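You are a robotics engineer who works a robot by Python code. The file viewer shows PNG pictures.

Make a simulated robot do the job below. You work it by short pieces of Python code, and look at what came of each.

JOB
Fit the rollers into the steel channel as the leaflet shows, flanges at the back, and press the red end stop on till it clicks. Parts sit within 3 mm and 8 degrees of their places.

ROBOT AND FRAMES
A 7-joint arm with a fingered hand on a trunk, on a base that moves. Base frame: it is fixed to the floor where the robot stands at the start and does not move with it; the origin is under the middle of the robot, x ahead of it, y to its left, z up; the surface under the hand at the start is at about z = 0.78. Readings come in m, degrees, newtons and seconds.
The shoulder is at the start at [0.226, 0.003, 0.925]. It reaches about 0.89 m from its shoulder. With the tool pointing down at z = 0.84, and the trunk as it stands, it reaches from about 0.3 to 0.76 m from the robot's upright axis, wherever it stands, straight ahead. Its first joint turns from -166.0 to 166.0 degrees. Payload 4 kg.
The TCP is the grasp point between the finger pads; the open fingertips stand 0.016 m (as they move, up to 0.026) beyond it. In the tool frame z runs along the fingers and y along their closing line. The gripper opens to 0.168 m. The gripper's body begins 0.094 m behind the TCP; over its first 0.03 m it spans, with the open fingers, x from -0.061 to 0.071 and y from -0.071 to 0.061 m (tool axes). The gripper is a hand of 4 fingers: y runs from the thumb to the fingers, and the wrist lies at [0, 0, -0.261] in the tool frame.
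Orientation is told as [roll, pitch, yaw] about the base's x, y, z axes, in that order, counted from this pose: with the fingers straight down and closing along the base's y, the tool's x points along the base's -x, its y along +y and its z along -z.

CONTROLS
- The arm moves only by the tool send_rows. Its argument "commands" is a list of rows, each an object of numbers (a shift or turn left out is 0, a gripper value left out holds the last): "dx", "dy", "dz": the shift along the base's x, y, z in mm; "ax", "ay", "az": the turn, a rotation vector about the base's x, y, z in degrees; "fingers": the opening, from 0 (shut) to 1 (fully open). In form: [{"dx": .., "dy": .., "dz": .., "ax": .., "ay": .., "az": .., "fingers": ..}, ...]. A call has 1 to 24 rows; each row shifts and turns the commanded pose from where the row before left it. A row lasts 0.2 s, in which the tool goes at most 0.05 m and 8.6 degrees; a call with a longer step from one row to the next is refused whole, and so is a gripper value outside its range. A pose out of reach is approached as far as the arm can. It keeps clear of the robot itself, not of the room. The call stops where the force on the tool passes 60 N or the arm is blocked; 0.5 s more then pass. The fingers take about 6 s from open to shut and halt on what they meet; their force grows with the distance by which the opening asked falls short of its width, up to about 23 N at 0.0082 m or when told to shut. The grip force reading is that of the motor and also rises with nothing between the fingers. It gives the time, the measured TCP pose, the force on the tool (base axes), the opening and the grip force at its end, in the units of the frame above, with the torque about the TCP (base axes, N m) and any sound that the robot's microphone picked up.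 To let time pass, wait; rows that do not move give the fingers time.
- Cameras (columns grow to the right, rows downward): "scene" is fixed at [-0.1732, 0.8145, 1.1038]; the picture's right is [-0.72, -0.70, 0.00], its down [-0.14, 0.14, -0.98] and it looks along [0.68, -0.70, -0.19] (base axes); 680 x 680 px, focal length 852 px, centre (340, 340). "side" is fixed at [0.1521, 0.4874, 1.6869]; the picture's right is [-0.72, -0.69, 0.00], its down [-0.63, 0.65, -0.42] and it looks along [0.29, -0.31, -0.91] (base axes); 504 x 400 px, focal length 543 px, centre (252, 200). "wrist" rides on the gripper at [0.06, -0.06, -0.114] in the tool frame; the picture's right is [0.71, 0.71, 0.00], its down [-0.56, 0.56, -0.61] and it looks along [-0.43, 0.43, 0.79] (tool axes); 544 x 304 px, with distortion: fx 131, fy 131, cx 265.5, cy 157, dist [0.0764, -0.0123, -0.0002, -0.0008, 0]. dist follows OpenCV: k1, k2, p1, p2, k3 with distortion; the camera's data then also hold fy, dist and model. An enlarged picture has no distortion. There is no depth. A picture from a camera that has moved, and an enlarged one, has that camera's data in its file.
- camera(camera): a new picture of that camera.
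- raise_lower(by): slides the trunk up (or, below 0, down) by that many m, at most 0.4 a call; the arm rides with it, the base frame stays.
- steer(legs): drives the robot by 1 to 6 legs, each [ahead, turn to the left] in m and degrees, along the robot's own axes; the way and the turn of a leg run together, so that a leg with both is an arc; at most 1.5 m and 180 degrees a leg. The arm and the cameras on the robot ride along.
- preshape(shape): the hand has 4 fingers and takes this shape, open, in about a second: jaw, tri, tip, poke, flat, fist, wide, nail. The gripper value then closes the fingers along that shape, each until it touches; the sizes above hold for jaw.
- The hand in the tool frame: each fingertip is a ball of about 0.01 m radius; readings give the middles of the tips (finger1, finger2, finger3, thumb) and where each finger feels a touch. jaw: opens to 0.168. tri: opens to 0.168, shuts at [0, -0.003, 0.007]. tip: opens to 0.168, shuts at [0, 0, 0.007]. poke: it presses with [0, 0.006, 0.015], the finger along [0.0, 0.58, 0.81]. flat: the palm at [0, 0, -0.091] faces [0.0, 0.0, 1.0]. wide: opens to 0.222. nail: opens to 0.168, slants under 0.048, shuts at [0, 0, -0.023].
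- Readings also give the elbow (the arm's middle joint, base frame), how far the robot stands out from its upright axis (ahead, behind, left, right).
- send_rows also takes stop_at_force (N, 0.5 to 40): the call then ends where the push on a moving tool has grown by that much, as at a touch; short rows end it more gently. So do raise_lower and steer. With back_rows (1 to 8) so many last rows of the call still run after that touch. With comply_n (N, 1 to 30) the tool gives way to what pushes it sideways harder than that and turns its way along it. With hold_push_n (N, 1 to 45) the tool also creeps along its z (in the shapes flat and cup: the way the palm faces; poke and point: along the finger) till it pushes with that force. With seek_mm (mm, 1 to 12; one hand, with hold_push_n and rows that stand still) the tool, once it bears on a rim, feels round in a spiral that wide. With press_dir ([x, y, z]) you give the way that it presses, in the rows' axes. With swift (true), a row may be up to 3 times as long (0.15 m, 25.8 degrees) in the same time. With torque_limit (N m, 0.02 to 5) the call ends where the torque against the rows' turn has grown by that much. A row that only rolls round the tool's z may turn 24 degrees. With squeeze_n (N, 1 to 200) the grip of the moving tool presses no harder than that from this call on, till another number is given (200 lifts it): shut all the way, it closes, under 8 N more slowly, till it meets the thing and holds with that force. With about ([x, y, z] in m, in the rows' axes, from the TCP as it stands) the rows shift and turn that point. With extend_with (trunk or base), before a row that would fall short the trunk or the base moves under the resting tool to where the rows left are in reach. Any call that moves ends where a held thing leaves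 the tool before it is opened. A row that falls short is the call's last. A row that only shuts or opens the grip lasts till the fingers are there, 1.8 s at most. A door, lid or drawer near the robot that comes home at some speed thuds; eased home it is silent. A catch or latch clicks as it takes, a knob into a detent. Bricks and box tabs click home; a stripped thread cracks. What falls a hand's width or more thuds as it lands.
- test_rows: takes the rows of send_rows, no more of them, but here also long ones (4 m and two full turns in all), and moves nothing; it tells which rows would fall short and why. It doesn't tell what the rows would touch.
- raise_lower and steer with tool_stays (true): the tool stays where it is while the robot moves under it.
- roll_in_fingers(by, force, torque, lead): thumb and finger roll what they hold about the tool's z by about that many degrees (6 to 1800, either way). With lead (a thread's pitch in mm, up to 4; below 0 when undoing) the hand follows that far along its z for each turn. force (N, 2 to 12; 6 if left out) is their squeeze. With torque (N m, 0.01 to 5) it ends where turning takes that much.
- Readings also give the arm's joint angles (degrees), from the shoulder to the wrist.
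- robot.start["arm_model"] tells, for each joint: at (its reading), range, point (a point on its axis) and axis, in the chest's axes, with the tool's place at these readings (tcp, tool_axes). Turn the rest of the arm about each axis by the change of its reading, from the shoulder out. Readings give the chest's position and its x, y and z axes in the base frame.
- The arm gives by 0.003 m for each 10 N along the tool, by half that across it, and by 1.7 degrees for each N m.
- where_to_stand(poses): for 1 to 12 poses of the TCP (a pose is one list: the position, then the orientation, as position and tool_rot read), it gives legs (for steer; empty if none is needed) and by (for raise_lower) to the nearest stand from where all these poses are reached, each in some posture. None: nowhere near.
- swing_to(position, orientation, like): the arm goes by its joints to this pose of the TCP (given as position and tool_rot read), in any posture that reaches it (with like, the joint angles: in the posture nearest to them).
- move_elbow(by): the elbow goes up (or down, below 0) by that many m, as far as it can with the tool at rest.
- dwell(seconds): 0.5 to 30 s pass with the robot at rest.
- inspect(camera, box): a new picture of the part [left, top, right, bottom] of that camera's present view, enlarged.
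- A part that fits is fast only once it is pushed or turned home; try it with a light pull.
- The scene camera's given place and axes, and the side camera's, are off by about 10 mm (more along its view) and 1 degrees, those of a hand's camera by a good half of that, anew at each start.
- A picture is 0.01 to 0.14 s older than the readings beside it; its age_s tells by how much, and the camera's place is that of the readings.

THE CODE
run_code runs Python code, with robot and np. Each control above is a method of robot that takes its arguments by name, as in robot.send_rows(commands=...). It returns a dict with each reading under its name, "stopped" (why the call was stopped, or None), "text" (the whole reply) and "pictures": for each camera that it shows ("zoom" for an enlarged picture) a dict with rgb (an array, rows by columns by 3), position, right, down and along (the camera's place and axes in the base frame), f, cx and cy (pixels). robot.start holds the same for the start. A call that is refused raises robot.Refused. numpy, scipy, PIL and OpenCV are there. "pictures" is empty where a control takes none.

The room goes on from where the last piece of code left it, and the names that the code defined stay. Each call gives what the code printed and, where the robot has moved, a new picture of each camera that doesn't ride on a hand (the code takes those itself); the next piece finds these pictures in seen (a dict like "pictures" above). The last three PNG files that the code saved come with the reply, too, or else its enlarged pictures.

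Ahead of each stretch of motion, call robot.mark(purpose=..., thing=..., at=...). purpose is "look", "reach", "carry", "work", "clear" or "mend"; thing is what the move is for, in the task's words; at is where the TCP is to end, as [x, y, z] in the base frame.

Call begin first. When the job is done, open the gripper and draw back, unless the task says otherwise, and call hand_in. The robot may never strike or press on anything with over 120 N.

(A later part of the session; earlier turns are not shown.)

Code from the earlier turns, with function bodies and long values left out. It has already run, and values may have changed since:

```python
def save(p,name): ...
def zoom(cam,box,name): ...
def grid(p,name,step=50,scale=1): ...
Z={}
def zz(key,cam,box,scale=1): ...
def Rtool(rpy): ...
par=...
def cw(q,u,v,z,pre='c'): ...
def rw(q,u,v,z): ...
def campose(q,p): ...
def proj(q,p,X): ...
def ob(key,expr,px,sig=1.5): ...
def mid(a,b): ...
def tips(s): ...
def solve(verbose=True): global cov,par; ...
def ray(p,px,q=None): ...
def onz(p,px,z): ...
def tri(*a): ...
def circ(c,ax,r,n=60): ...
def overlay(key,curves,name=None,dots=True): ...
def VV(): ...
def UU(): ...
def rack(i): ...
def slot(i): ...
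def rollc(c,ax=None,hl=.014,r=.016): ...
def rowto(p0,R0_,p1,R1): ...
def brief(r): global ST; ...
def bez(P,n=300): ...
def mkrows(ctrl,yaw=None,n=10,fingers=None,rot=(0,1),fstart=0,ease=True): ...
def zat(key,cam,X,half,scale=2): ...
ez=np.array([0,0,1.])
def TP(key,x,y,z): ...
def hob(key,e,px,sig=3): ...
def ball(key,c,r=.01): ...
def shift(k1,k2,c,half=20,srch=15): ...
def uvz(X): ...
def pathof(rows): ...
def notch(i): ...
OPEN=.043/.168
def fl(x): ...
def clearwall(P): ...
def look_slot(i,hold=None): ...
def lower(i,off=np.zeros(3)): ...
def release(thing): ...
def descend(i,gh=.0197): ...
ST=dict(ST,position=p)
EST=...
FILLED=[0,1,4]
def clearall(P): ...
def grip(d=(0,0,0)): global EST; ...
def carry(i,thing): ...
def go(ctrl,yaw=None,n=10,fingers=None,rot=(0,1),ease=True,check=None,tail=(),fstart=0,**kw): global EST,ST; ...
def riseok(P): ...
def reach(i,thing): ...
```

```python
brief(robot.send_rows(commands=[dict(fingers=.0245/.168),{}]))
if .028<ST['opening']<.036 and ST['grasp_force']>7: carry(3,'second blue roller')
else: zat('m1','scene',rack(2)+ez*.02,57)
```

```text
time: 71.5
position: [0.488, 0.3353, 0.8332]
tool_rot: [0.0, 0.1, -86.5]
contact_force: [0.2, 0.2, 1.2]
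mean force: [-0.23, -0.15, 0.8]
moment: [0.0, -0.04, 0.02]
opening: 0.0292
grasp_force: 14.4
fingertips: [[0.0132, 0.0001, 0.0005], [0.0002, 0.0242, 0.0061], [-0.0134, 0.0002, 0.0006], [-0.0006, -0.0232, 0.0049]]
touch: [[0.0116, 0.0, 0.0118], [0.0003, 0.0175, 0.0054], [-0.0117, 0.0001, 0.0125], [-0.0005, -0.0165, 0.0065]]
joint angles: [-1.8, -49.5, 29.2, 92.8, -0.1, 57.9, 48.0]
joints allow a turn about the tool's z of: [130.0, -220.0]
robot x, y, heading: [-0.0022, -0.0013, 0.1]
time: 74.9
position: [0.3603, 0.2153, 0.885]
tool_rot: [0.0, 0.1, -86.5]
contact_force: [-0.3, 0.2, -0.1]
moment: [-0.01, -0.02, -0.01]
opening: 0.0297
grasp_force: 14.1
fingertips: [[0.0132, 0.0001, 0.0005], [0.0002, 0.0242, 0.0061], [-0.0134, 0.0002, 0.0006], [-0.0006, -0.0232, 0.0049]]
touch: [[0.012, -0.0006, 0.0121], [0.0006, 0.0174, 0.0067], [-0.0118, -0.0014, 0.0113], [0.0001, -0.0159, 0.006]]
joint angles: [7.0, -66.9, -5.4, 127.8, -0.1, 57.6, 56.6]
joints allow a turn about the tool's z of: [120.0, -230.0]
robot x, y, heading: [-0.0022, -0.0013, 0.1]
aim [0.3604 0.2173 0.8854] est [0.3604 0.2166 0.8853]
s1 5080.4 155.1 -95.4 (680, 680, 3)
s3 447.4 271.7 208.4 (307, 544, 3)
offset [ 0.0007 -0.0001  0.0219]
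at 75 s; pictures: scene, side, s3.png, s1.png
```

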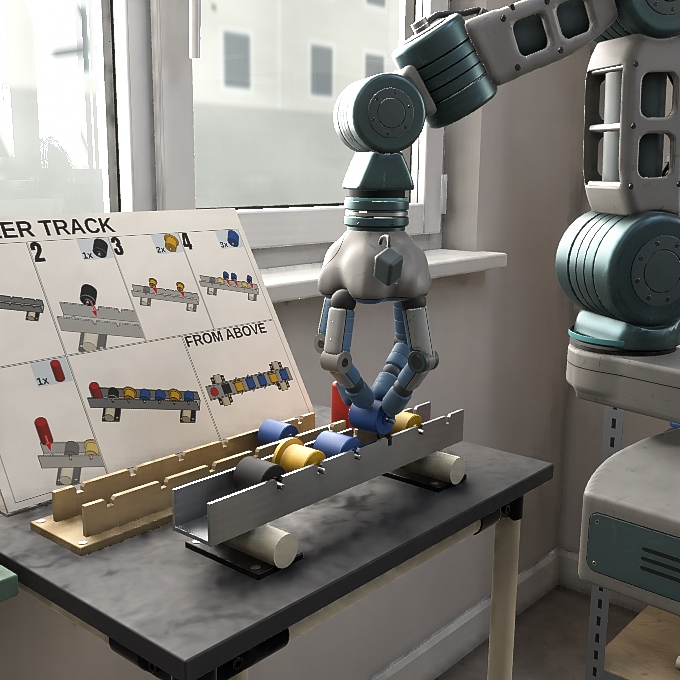

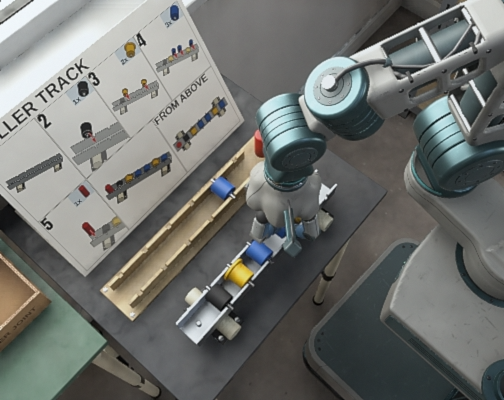

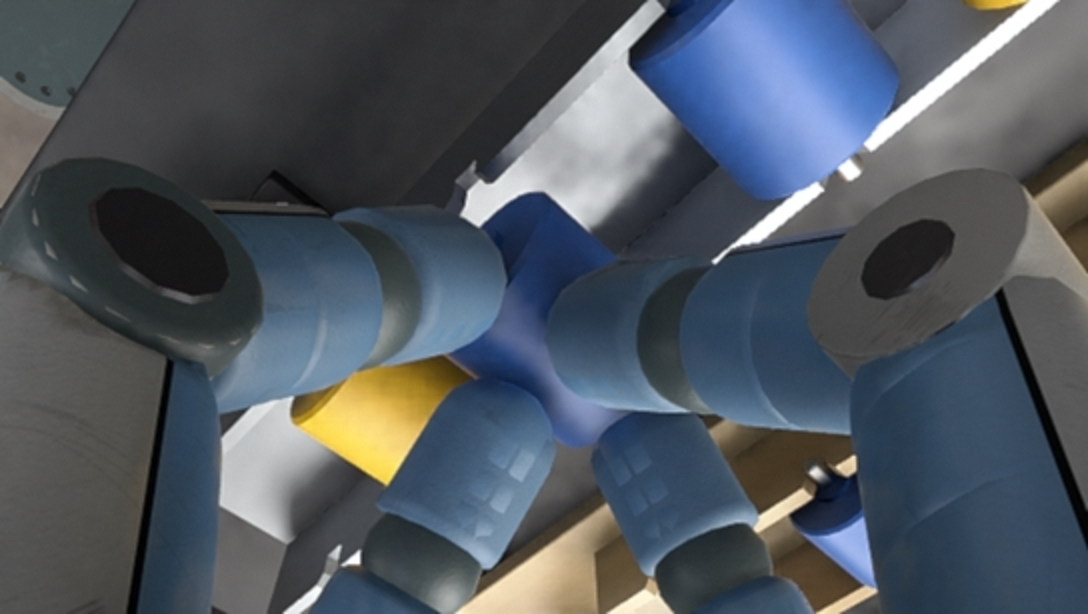

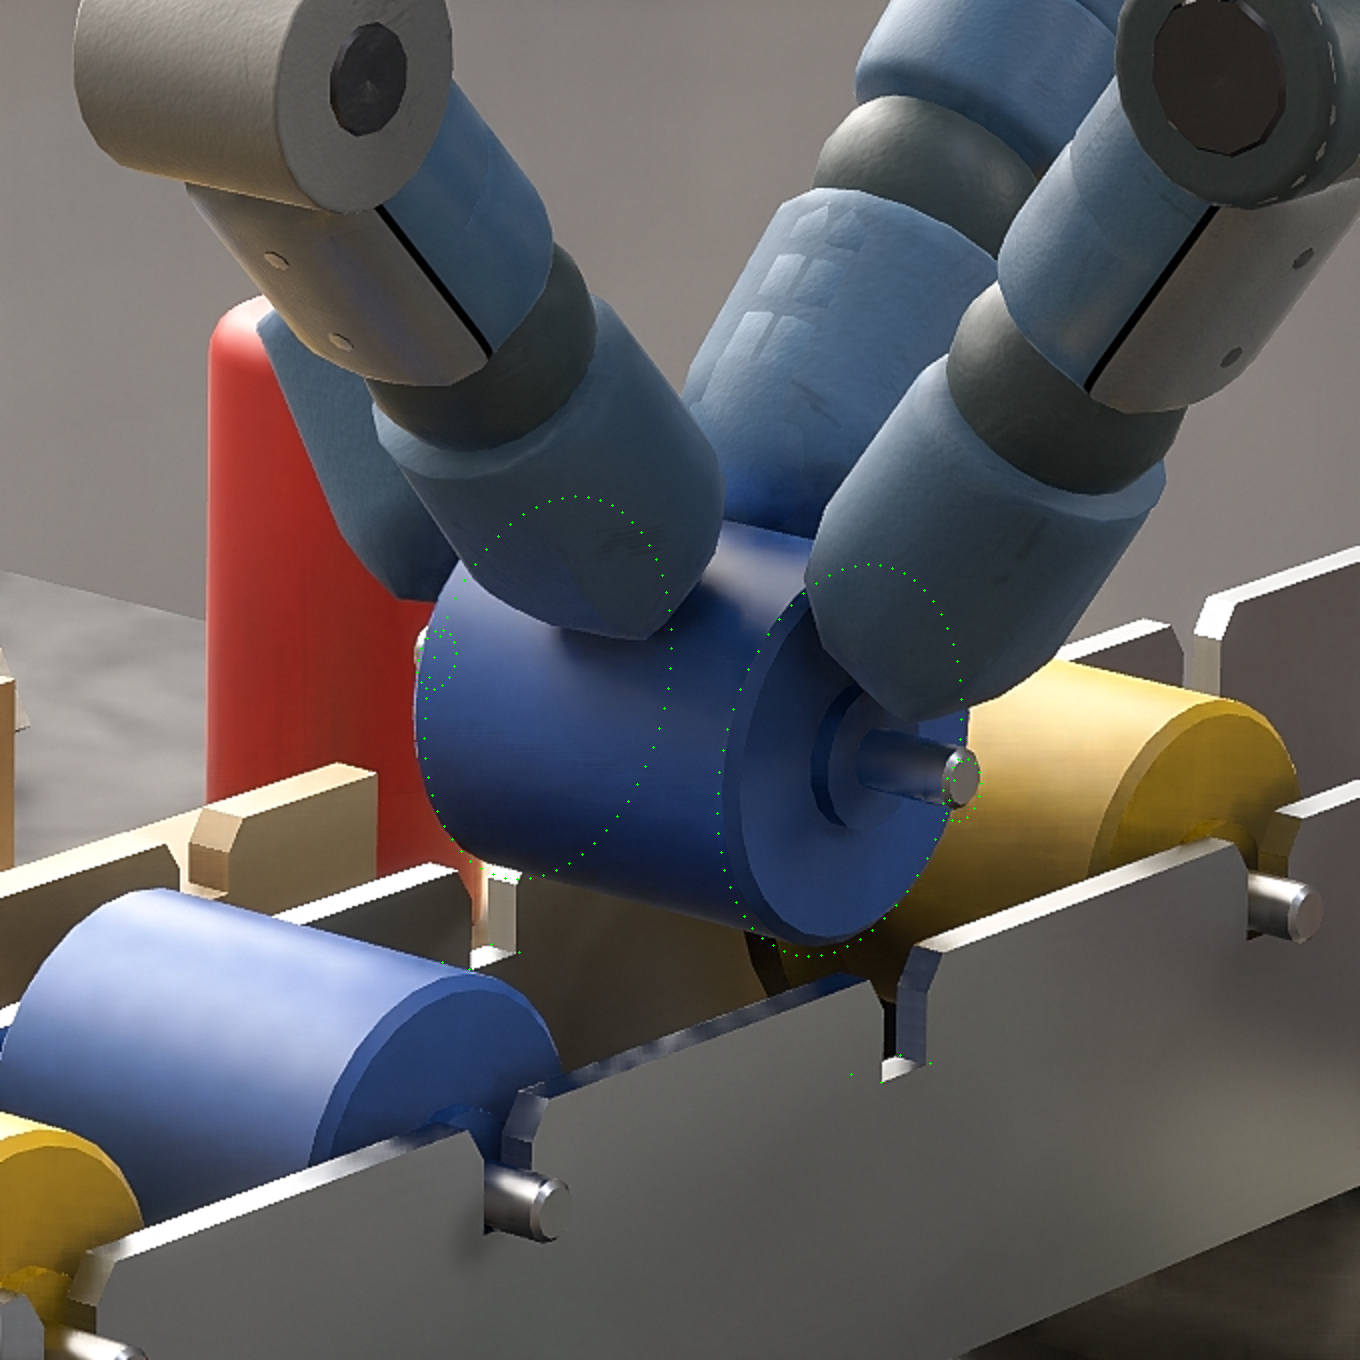

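```python
lower(3,off=-ez*.0005)
```

```text
time: 76.4
position: [0.3619, 0.2161, 0.8629]
tool_rot: [-0.1, 0.0, -86.5]
contact_force: [0.6, 1.1, 0.7]
moment: [-0.02, -0.03, -0.01]
opening: 0.0298
grasp_force: 13.9
fingertips: [[0.0132, 0.0001, 0.0005], [0.0002, 0.0242, 0.0061], [-0.0134, 0.0002, 0.0006], [-0.0006, -0.0232, 0.0049]]
touch: [[0.0118, -0.0007, 0.0118], [-0.0006, 0.0181, 0.0059], [-0.0114, -0.0014, 0.0115], [0.0001, -0.0158, 0.006]]
joint angles: [6.8, -66.8, -2.9, 130.0, -0.1, 52.8, 56.6]
joints allow a turn about the tool's z of: [120.0, -230.0]
robot x, y, heading: [-0.0022, -0.0013, 0.1]
aim [0.3604 0.2173 0.8629] est [0.3609 0.2169 0.8629]
s1 5080.4 155.1 -155.1 (680, 680, 3)
at 76 s; pictures: scene, side, s1.png
```

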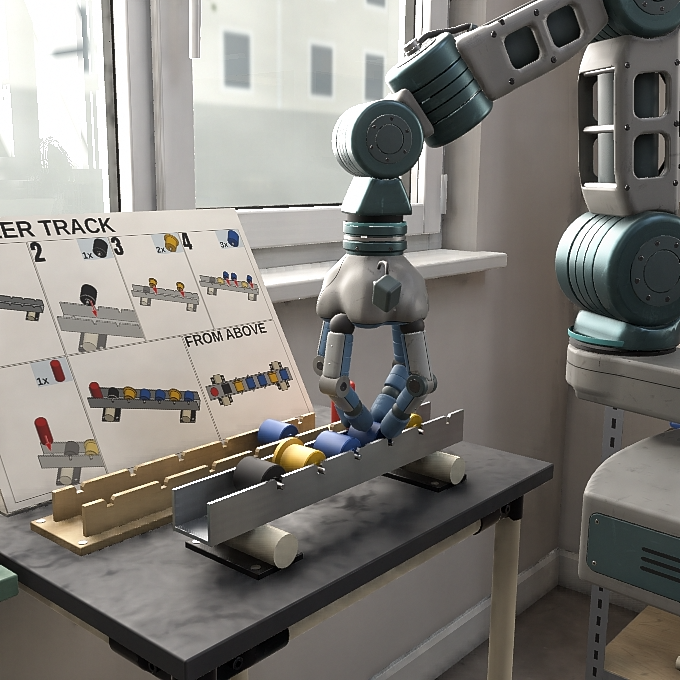

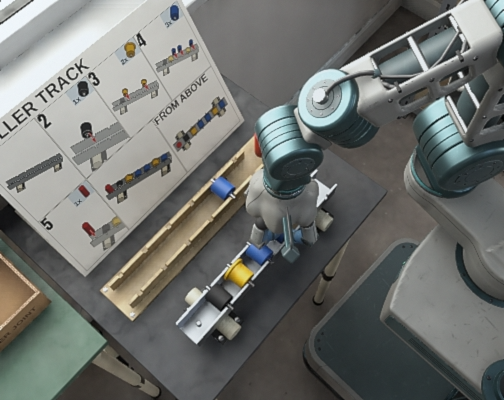

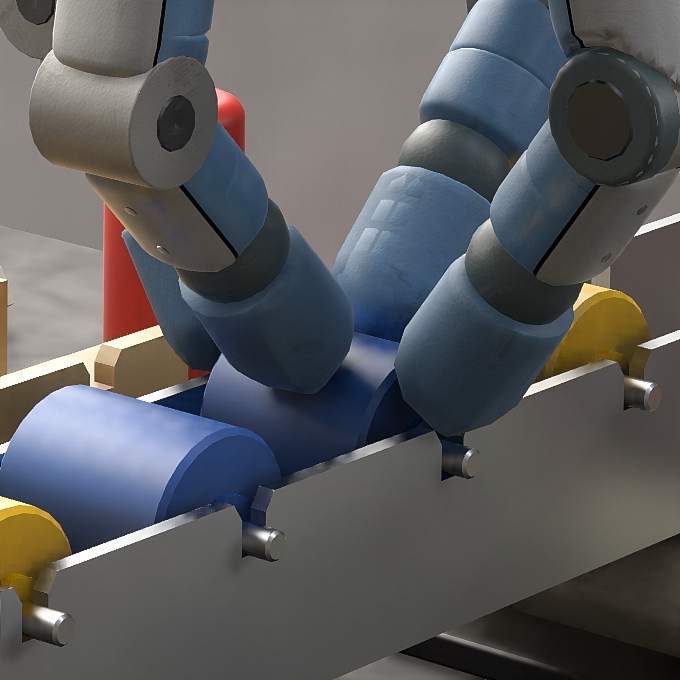

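```python
release('second blue roller'); FILLED.append(3)
if ST['grasp_force']<3 and ST['opening']>.0345:
    reach(4,'third blue roller'); zat('n2','side',slot(3),60,1)
```

```text
time: 77.6
position: [0.3619, 0.2161, 0.8631]
tool_rot: [0.0, 0.1, -86.5]
contact_force: [0.7, 0.1, 0.2]
mean force: [-0.01, 0.16, -0.11]
moment: [0.0, 0.04, 0.01]
opening: 0.0373
grasp_force: 0.2
fingertips: [[0.0249, 0.0003, 0.0052], [0.0001, 0.0275, 0.0059], [-0.0238, -0.0007, 0.0054], [-0.0011, -0.0263, 0.0069]]
joint angles: [6.8, -66.8, -2.9, 130.0, -0.1, 52.8, 56.6]
joints allow a turn about the tool's z of: [120.0, -230.0]
robot x, y, heading: [-0.0022, -0.0013, 0.1]
released
time: 80.2
position: [0.4947, 0.2182, 0.8556]
tool_rot: [-0.1, 0.0, -86.5]
contact_force: [0.1, 0.1, 0.3]
moment: [0.01, -0.03, -0.01]
opening: 0.0437
grasp_force: 0.1
fingertips: [[0.0314, -0.0001, 0.0056], [-0.0001, 0.0308, 0.006], [-0.0319, -0.0004, 0.0054], [0.0006, -0.0309, 0.0075]]
joint angles: [10.8, -53.2, 16.9, 106.9, -0.2, 56.3, 39.1]
joints allow a turn about the tool's z of: [140.0, -210.0]
robot x, y, heading: [-0.0022, -0.0013, 0.1]
aim [0.4956 0.2187 0.8553] est [0.4953 0.2185 0.8554]
time: 81.7
position: [0.4958, 0.2189, 0.8342]
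tool_rot: [0.0, 0.1, -86.5]
contact_force: [-0.1, -0.3, 0.4]
moment: [-0.02, -0.04, 0.01]
opening: 0.0437
grasp_force: 0.1
fingertips: [[0.0314, -0.0001, 0.0056], [-0.0001, 0.0308, 0.006], [-0.0319, -0.0004, 0.0054], [0.0006, -0.0309, 0.0075]]
joint angles: [10.8, -53.1, 19.5, 108.2, -0.1, 52.4, 39.0]
joints allow a turn about the tool's z of: [140.0, -210.0]
robot x, y, heading: [-0.0022, -0.0013, 0.1]
aim [0.4956 0.2187 0.8333] est [0.4957 0.2188 0.8336]
l1 5080.4 709.8 -125.3 (680, 680, 3)
l3 447.4 271.7 208.4 (307, 544, 3)
n2 2279.0 138.6 71.9 (400, 504, 3)
at 82 s; pictures: scene, side, l3.png, l1.png, n2.png
```

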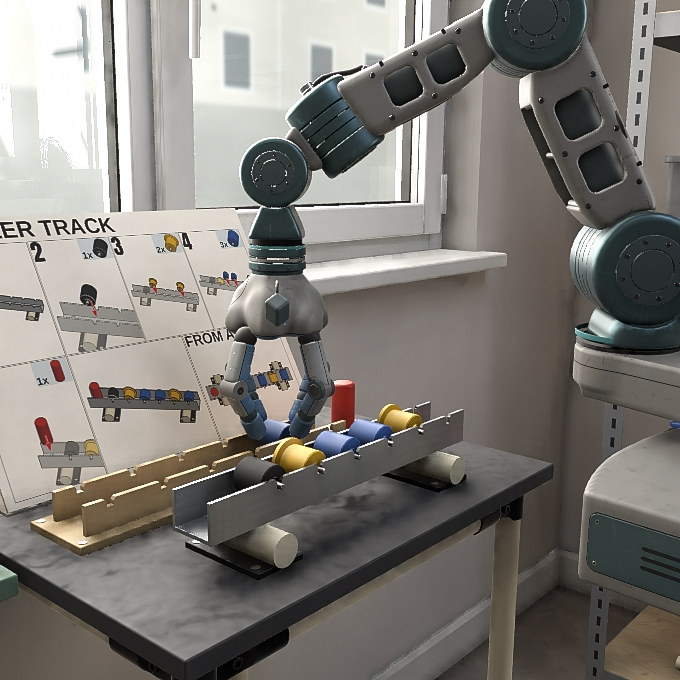

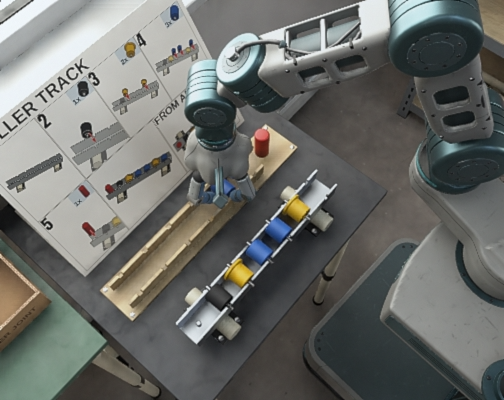

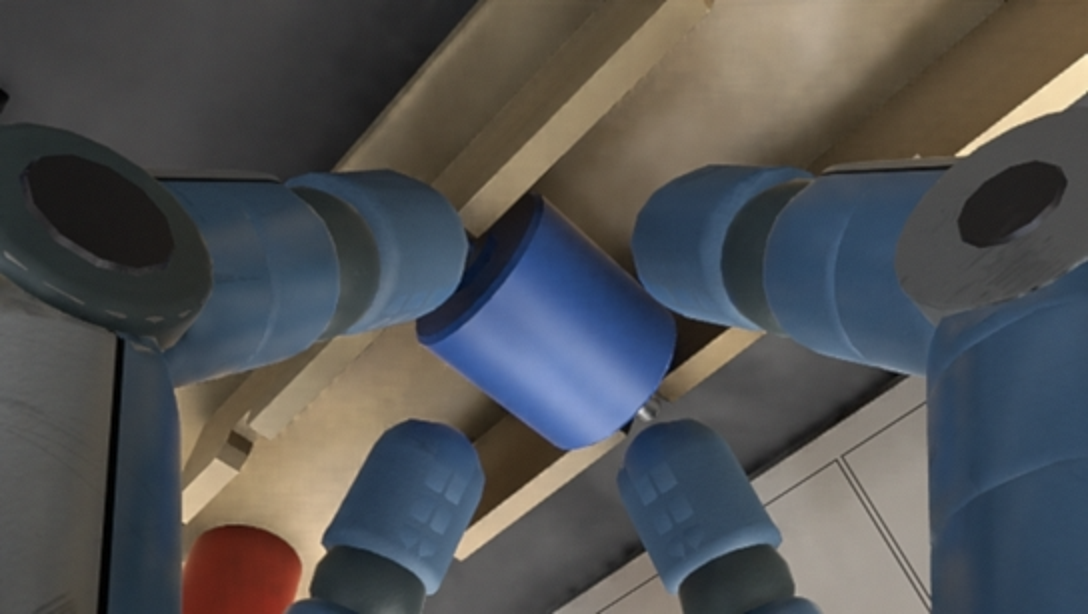

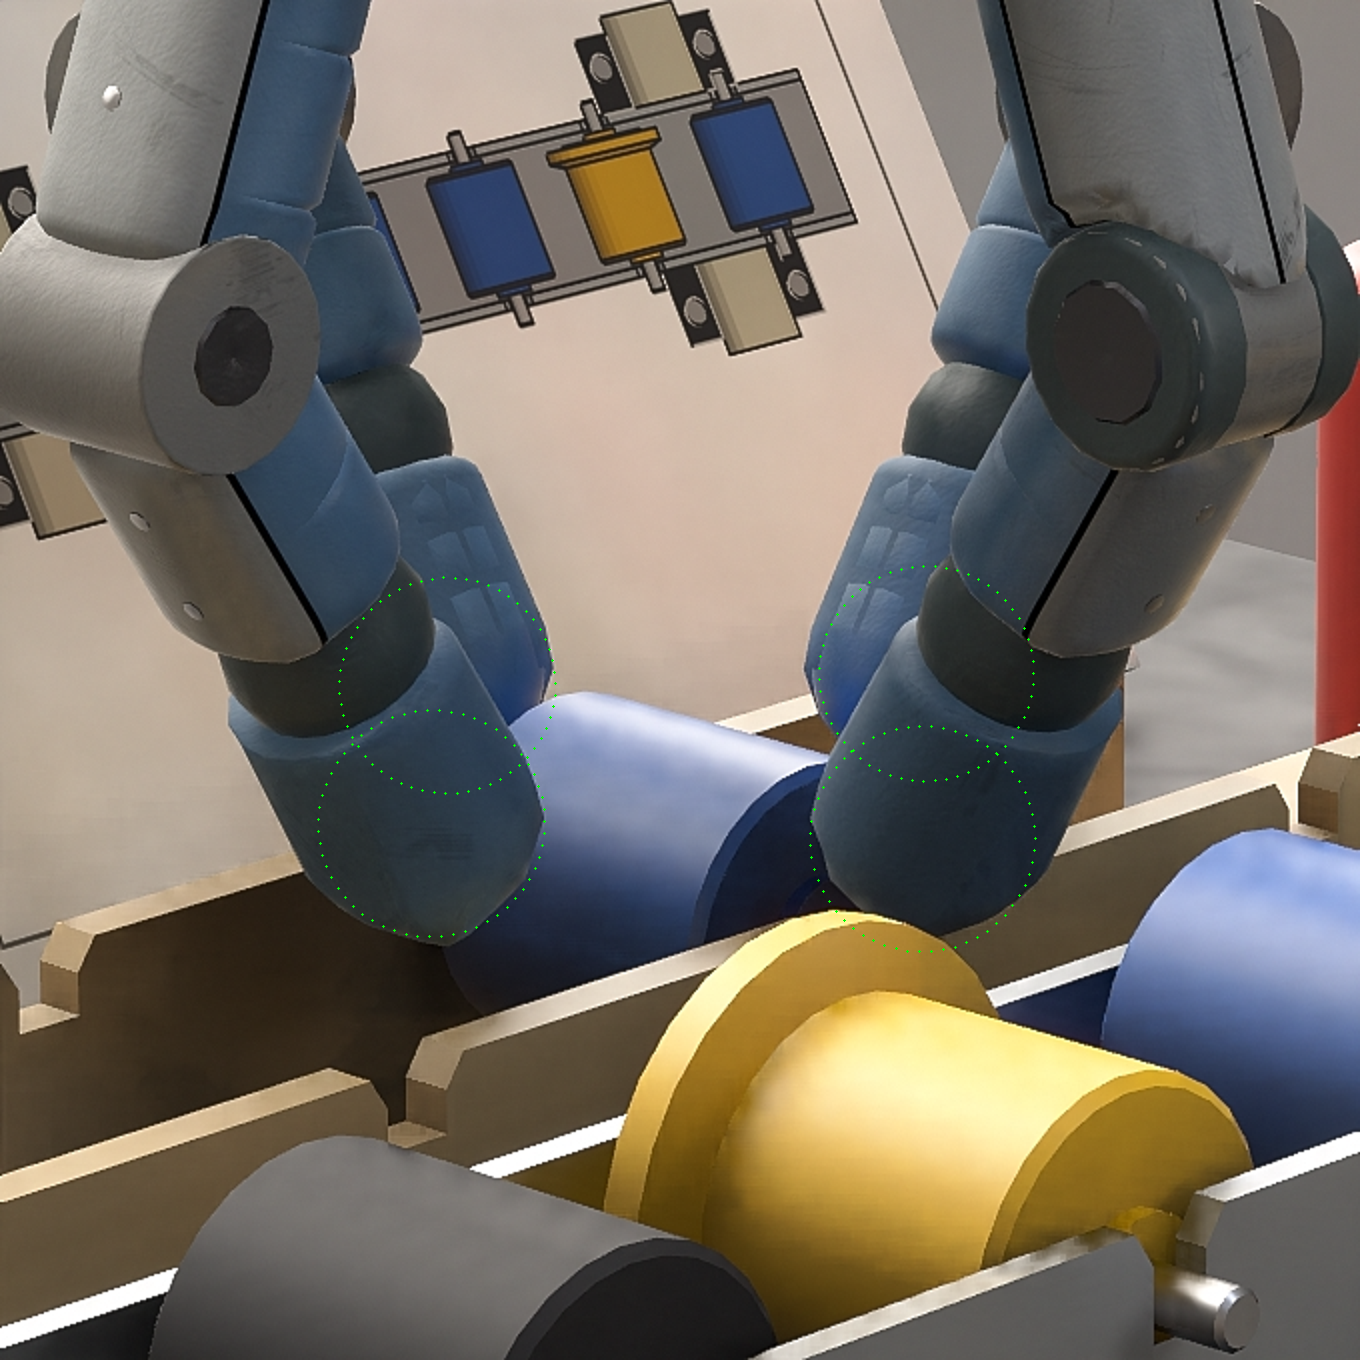

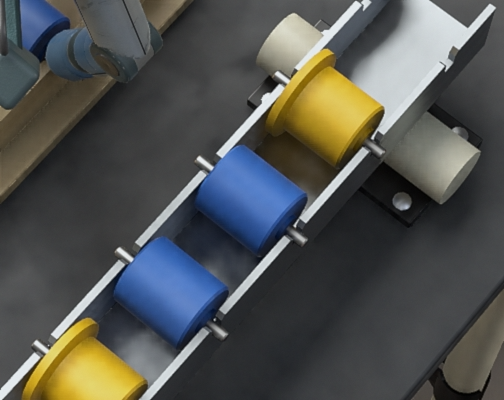

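```python
GRIP=.0268/.168
if grip((-.3,-.4,-.2)): carry(5,'third blue roller')
else: zat('m1','scene',rack(4)+ez*.02,57)
```

```text
time: 83.5
position: [0.494, 0.2181, 0.8338]
tool_rot: [0.0, 0.1, -86.5]
contact_force: [-1.1, 0.2, 0.8]
mean force: [-0.87, -0.08, 0.01]
moment: [0.01, 0.02, -0.01]
opening: 0.0314
grasp_force: 12.2
fingertips: [[0.0132, 0.0, 0.0017], [-0.0003, 0.0264, 0.0057], [-0.014, 0.0002, 0.0021], [-0.0001, -0.0256, 0.0057]]
touch: [[0.0129, 0.0002, 0.0114], [-0.0043, 0.024, 0.0157], [-0.0116, 0.0002, 0.012], [-0.0042, -0.0241, 0.0158]]
joint angles: [10.9, -53.3, 19.3, 108.5, -0.2, 52.2, 39.1]
joints allow a turn about the tool's z of: [140.0, -210.0]
robot x, y, heading: [-0.0022, -0.0013, 0.1]
time: 86.8
position: [0.3669, 0.1174, 0.8855]
tool_rot: [0.0, 0.1, -86.5]
contact_force: [0.2, -0.1, -1.0]
moment: [-0.01, -0.01, 0.0]
opening: 0.0315
grasp_force: 12.5
fingertips: [[0.0132, 0.0, 0.0017], [-0.0007, 0.0246, 0.0057], [-0.0124, -0.0004, 0.0009], [0.0002, -0.0235, 0.0058]]
touch: [[0.0134, 0.0, 0.0115], [0.0001, 0.0176, 0.0061], [-0.0118, -0.0008, 0.0116], [-0.0005, -0.0165, 0.0059]]
joint angles: [18.5, -66.9, -15.6, 137.3, -0.1, 58.3, 45.1]
joints allow a turn about the tool's z of: [140.0, -220.0]
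robot x, y, heading: [-0.0022, -0.0013, 0.1]
aim [0.3668 0.1175 0.8854] est [0.3668 0.1175 0.8854]
s1 5080.4 -196.8 17.9 (680, 680, 3)
s3 447.4 271.7 208.4 (307, 544, 3)
offset [0.    0.    0.022]
at 87 s; pictures: scene, side, s3.png, s1.png
```

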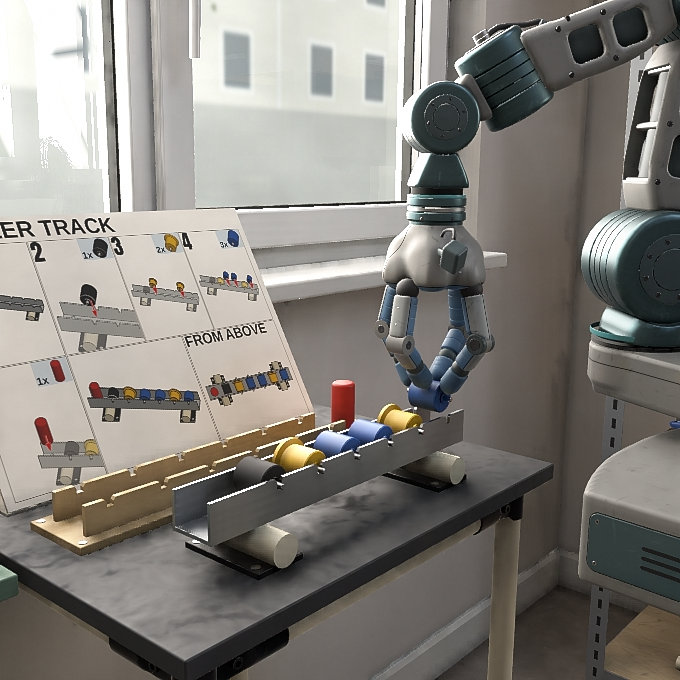

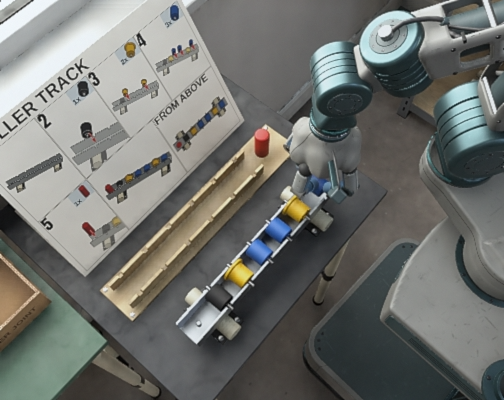

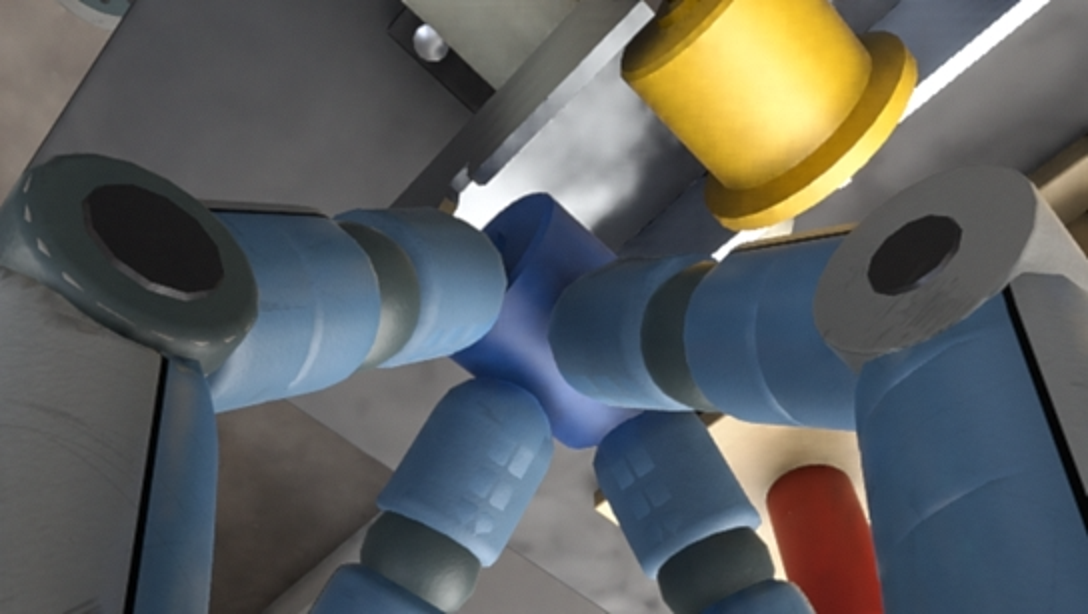

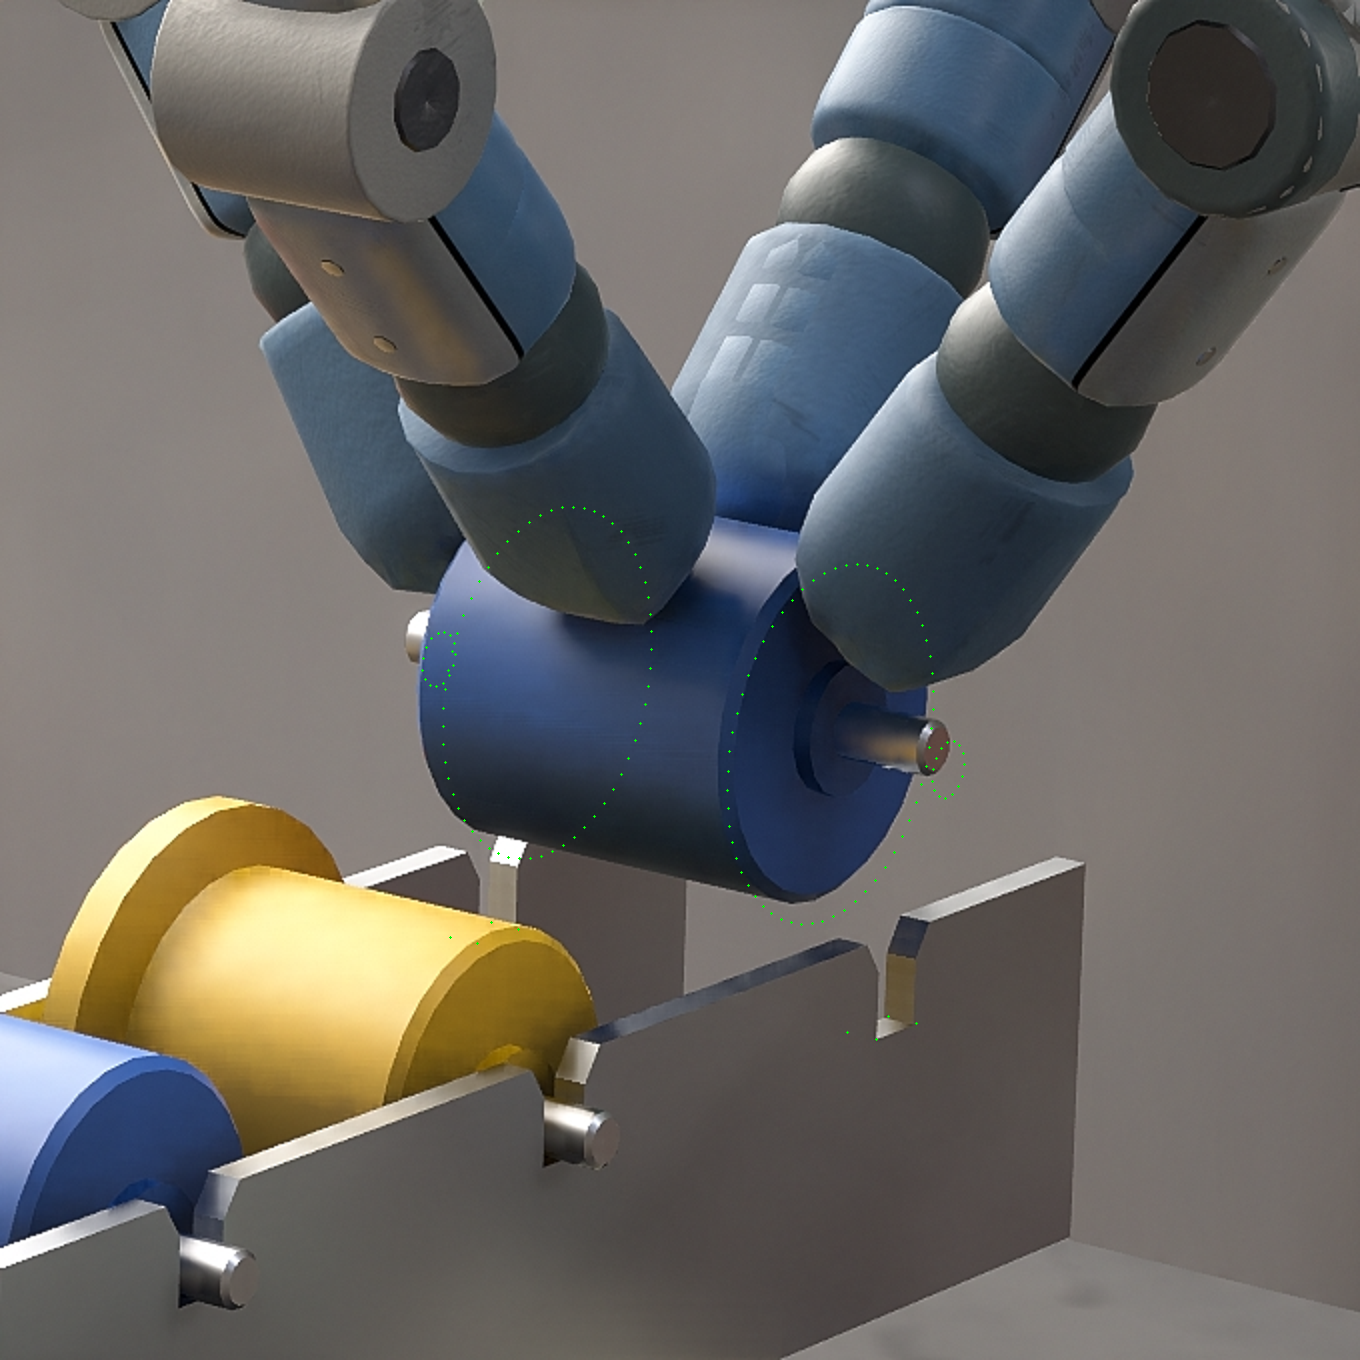

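```python
lower(5,off=-ez*.0008-VV()*.0011+UU()*.0005)
```

```text
time: 88.3
position: [0.3659, 0.118, 0.8623]
tool_rot: [-0.1, 0.0, -86.5]
contact_force: [0.4, -0.3, 0.6]
moment: [-0.02, 0.0, -0.01]
opening: 0.0315
grasp_force: 12.6
fingertips: [[0.0132, 0.0, 0.0017], [-0.0007, 0.0246, 0.0057], [-0.0124, -0.0004, 0.0009], [0.0002, -0.0235, 0.0058]]
touch: [[0.0126, 0.0, 0.012], [-0.0003, 0.0185, 0.0065], [-0.0119, 0.0001, 0.0119], [0.0008, -0.016, 0.0058]]
joint angles: [22.1, -71.6, -10.8, 138.2, -0.1, 52.6, 46.2]
joints allow a turn about the tool's z of: [130.0, -220.0]
robot x, y, heading: [-0.0022, -0.0013, 0.1]
aim [0.3657 0.1169 0.8626] est [0.3658 0.1173 0.8625]
s1 5080.4 -196.8 -35.8 (680, 680, 3)
at 88 s; pictures: scene, side, s1.png
```

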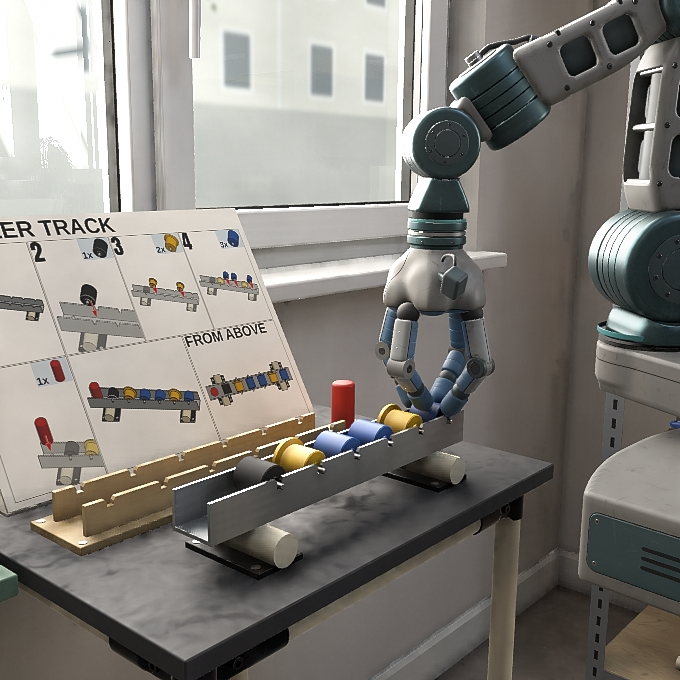

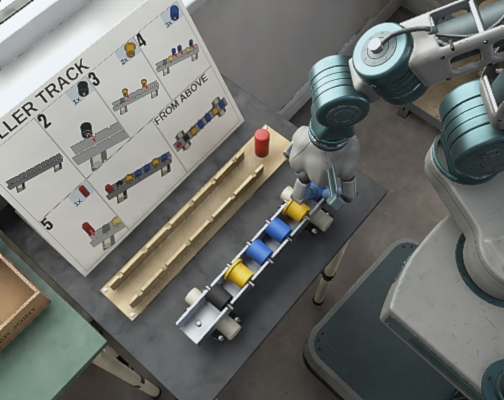

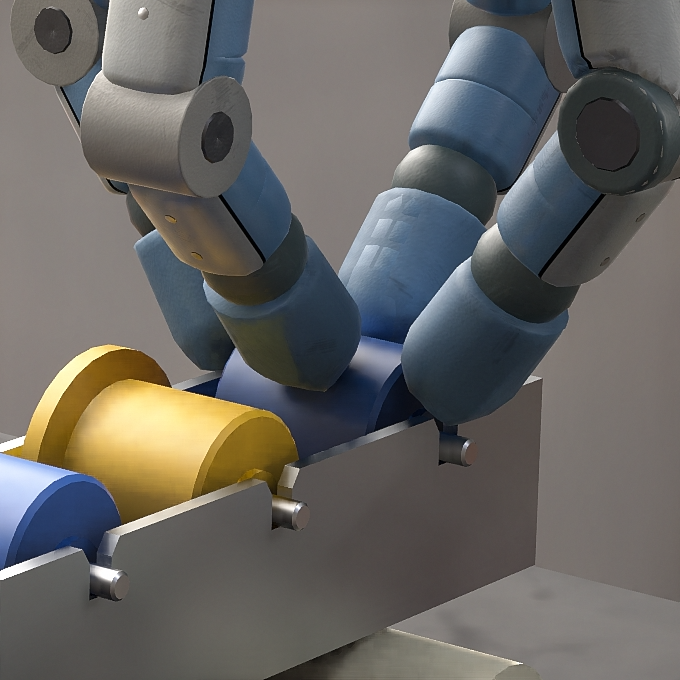

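```python
release('third blue roller'); FILLED.append(5)
stp=np.array([par['sx'],par['sy'],par['sz']]); print(stp)
if ST['grasp_force']<3 and ST['opening']>.0345:
    g=stp-ez*.0045; p=EST
    robot.mark(purpose='reach',thing='red end stop',at=fl(g))
    def chk(P):
        riseok(P); s=uvz(stp)
        assert all(z>.875 or np.hypot(u-s[0],v-s[1])<.003 or np.hypot(u-s[0],v-s[1])>.07 for u,v,z in P),P
    go([[p[0],p[1],.895],[p[0],p[1],.93],[g[0],g[1],.93],[g[0],g[1],.895],g],n=14,fingers=OPEN,fstart=4,check=chk)
    zat('l1','scene',stp,62); zat('l3','wrist',[215,95,316,186],0); zat('l2','side',stp-ez*.01,50)
    overlay('l1',[ball('l1',c) for c in tips(dict(ST,position=g))],'l1.png')
    overlay('l3',[circ(TP('l3',0,0,-.0015),ez,.014)],'l3.png')
```

```text
time: 89.5
position: [0.3659, 0.1182, 0.8622]
tool_rot: [0.0, 0.1, -86.5]
contact_force: [0.0, 0.0, 0.2]
mean force: [0.1, 0.06, 0.09]
moment: [-0.01, 0.01, 0.03]
opening: 0.0371
grasp_force: 0.1
fingertips: [[0.022, 0.0002, 0.0038], [0.0009, 0.027, 0.0063], [-0.0229, 0.0003, 0.004], [0.0009, -0.0269, 0.0057]]
joint angles: [22.1, -71.6, -10.8, 138.2, -0.1, 52.5, 46.2]
joints allow a turn about the tool's z of: [130.0, -220.0]
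robot x, y, heading: [-0.0022, -0.0013, 0.1]
released
[0.5093 0.1034 0.8513]
time: 92.9
position: [0.5103, 0.1032, 0.8478]
tool_rot: [-0.1, 0.1, -86.5]
contact_force: [0.3, -0.4, -0.2]
moment: [0.0, 0.0, 0.02]
opening: 0.0443
grasp_force: 0.1
fingertips: [[0.0295, -0.0002, 0.006], [0.0001, 0.0309, 0.007], [-0.0305, 0.0004, 0.006], [-0.0004, -0.0308, 0.007]]
joint angles: [23.3, -52.8, 12.6, 114.5, -0.1, 52.9, 26.2]
joints allow a turn about the tool's z of: [150.0, -200.0]
robot x, y, heading: [-0.0022, -0.0013, 0.1]
aim [0.5093 0.1034 0.8468] est [0.5097 0.1033 0.8471]
l1 4670.7 323.5 109.7 (680, 680, 3)
l3 447.4 271.7 208.4 (307, 544, 3)
l2 2734.8 201.6 520.0 (400, 504, 3)
at 93 s; pictures: scene, side, l2.png, l1.png, l3.png
```

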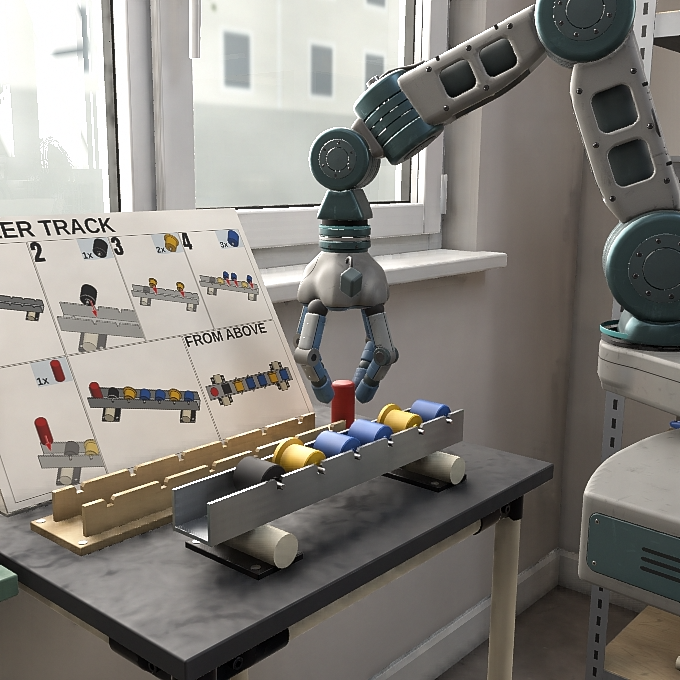

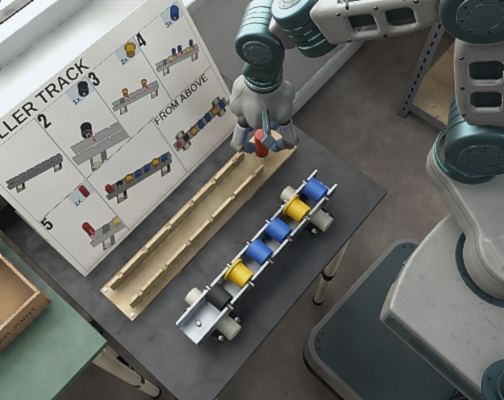

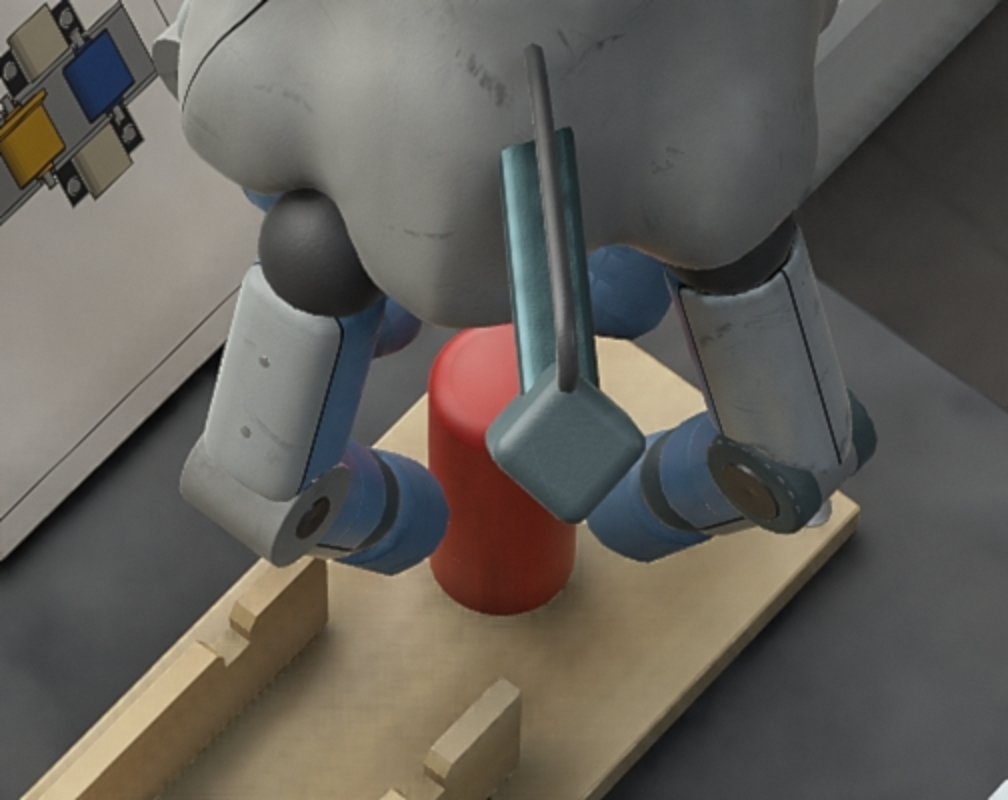

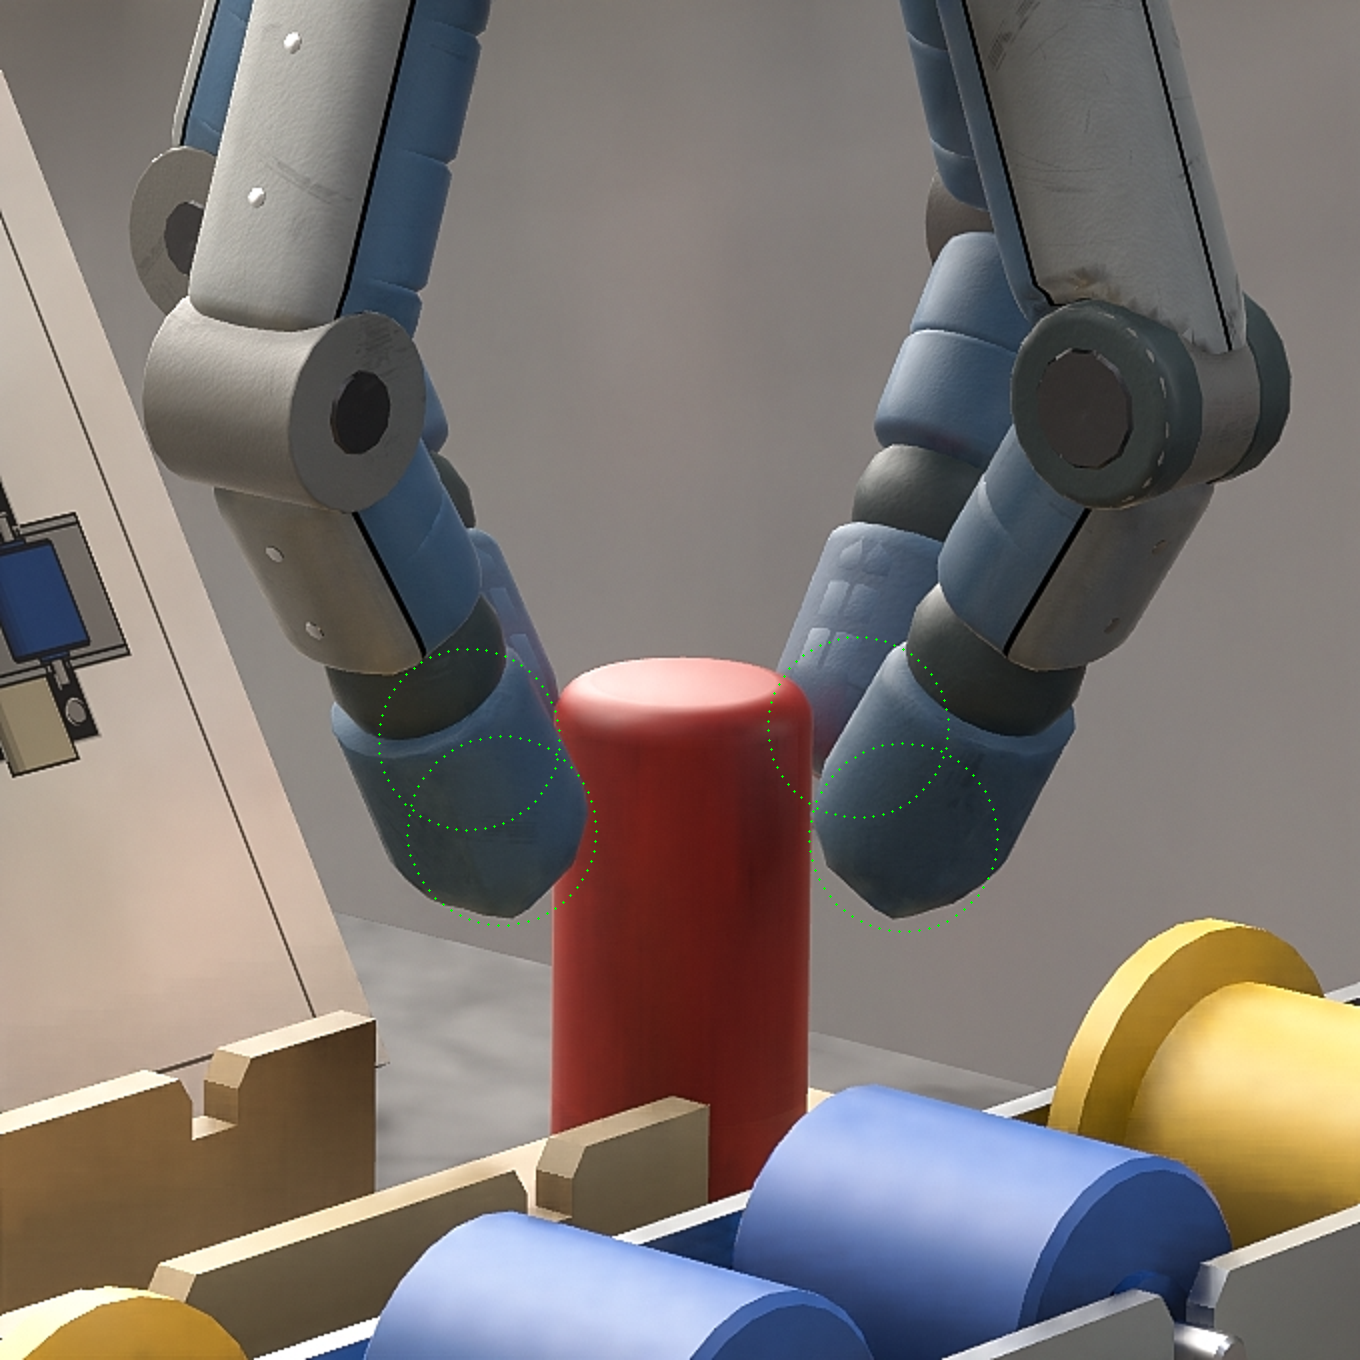

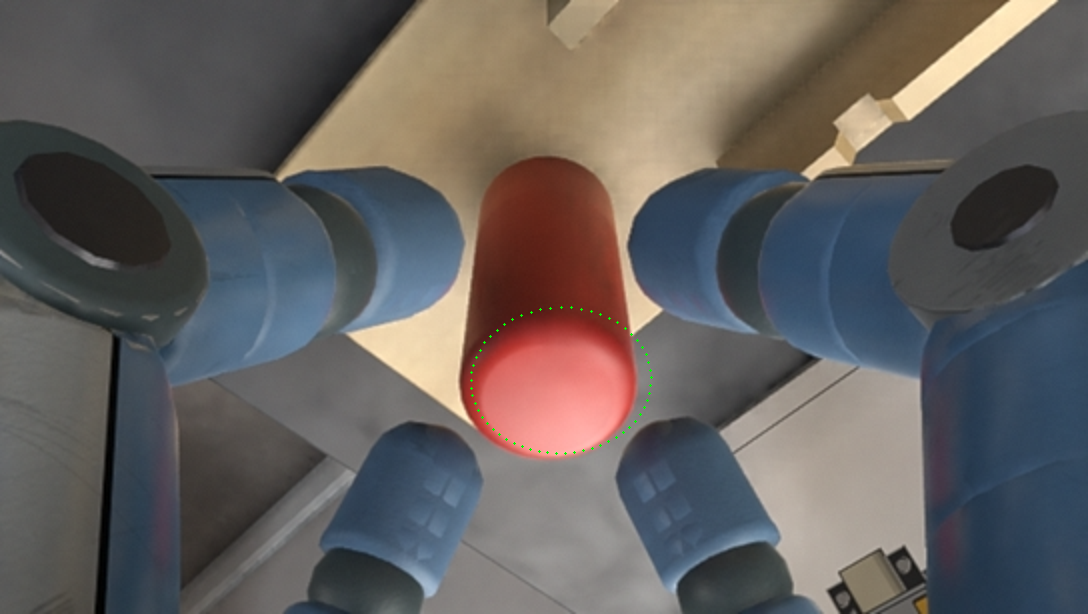

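```python
Z['pre3']=Z['l3']
brief(robot.send_rows(commands=[dict(dz=-1.5,fingers=.018/.168),dict(fingers=.018/.168),{},{},{}]))
EST=.7*(EST-ez*.0015)+.3*np.array(ST['position'])
zat('m1','scene',stp,62); zat('m3','wrist',[215,95,316,186],0)
```

```text
time: 94.0
position: [0.5106, 0.1031, 0.8469]
tool_rot: [0.0, 0.1, -86.5]
contact_force: [-0.7, -0.1, -0.3]
mean force: [0.12, 0.06, 0.18]
moment: [-0.03, 0.0, -0.03]
opening: 0.0279
grasp_force: 16.0
fingertips: [[0.0204, -0.0008, 0.005], [0.0001, 0.0202, 0.0059], [-0.0198, -0.0006, 0.0048], [0.0, -0.0206, 0.0049]]
touch: [[0.0149, -0.0011, 0.0046], [0.0007, 0.0144, 0.0041], [-0.0139, 0.0005, 0.0049], [-0.0008, -0.0139, 0.0056]]
joint angles: [23.4, -52.9, 12.8, 114.7, -0.1, 52.5, 26.2]
joints allow a turn about the tool's z of: [150.0, -200.0]
robot x, y, heading: [-0.0022, -0.0013, 0.1]
m1 4670.7 323.5 109.7 (680, 680, 3)
m3 447.4 271.7 208.4 (307, 544, 3)
at 94 s; pictures: scene, side, m1.png, m3.png
```

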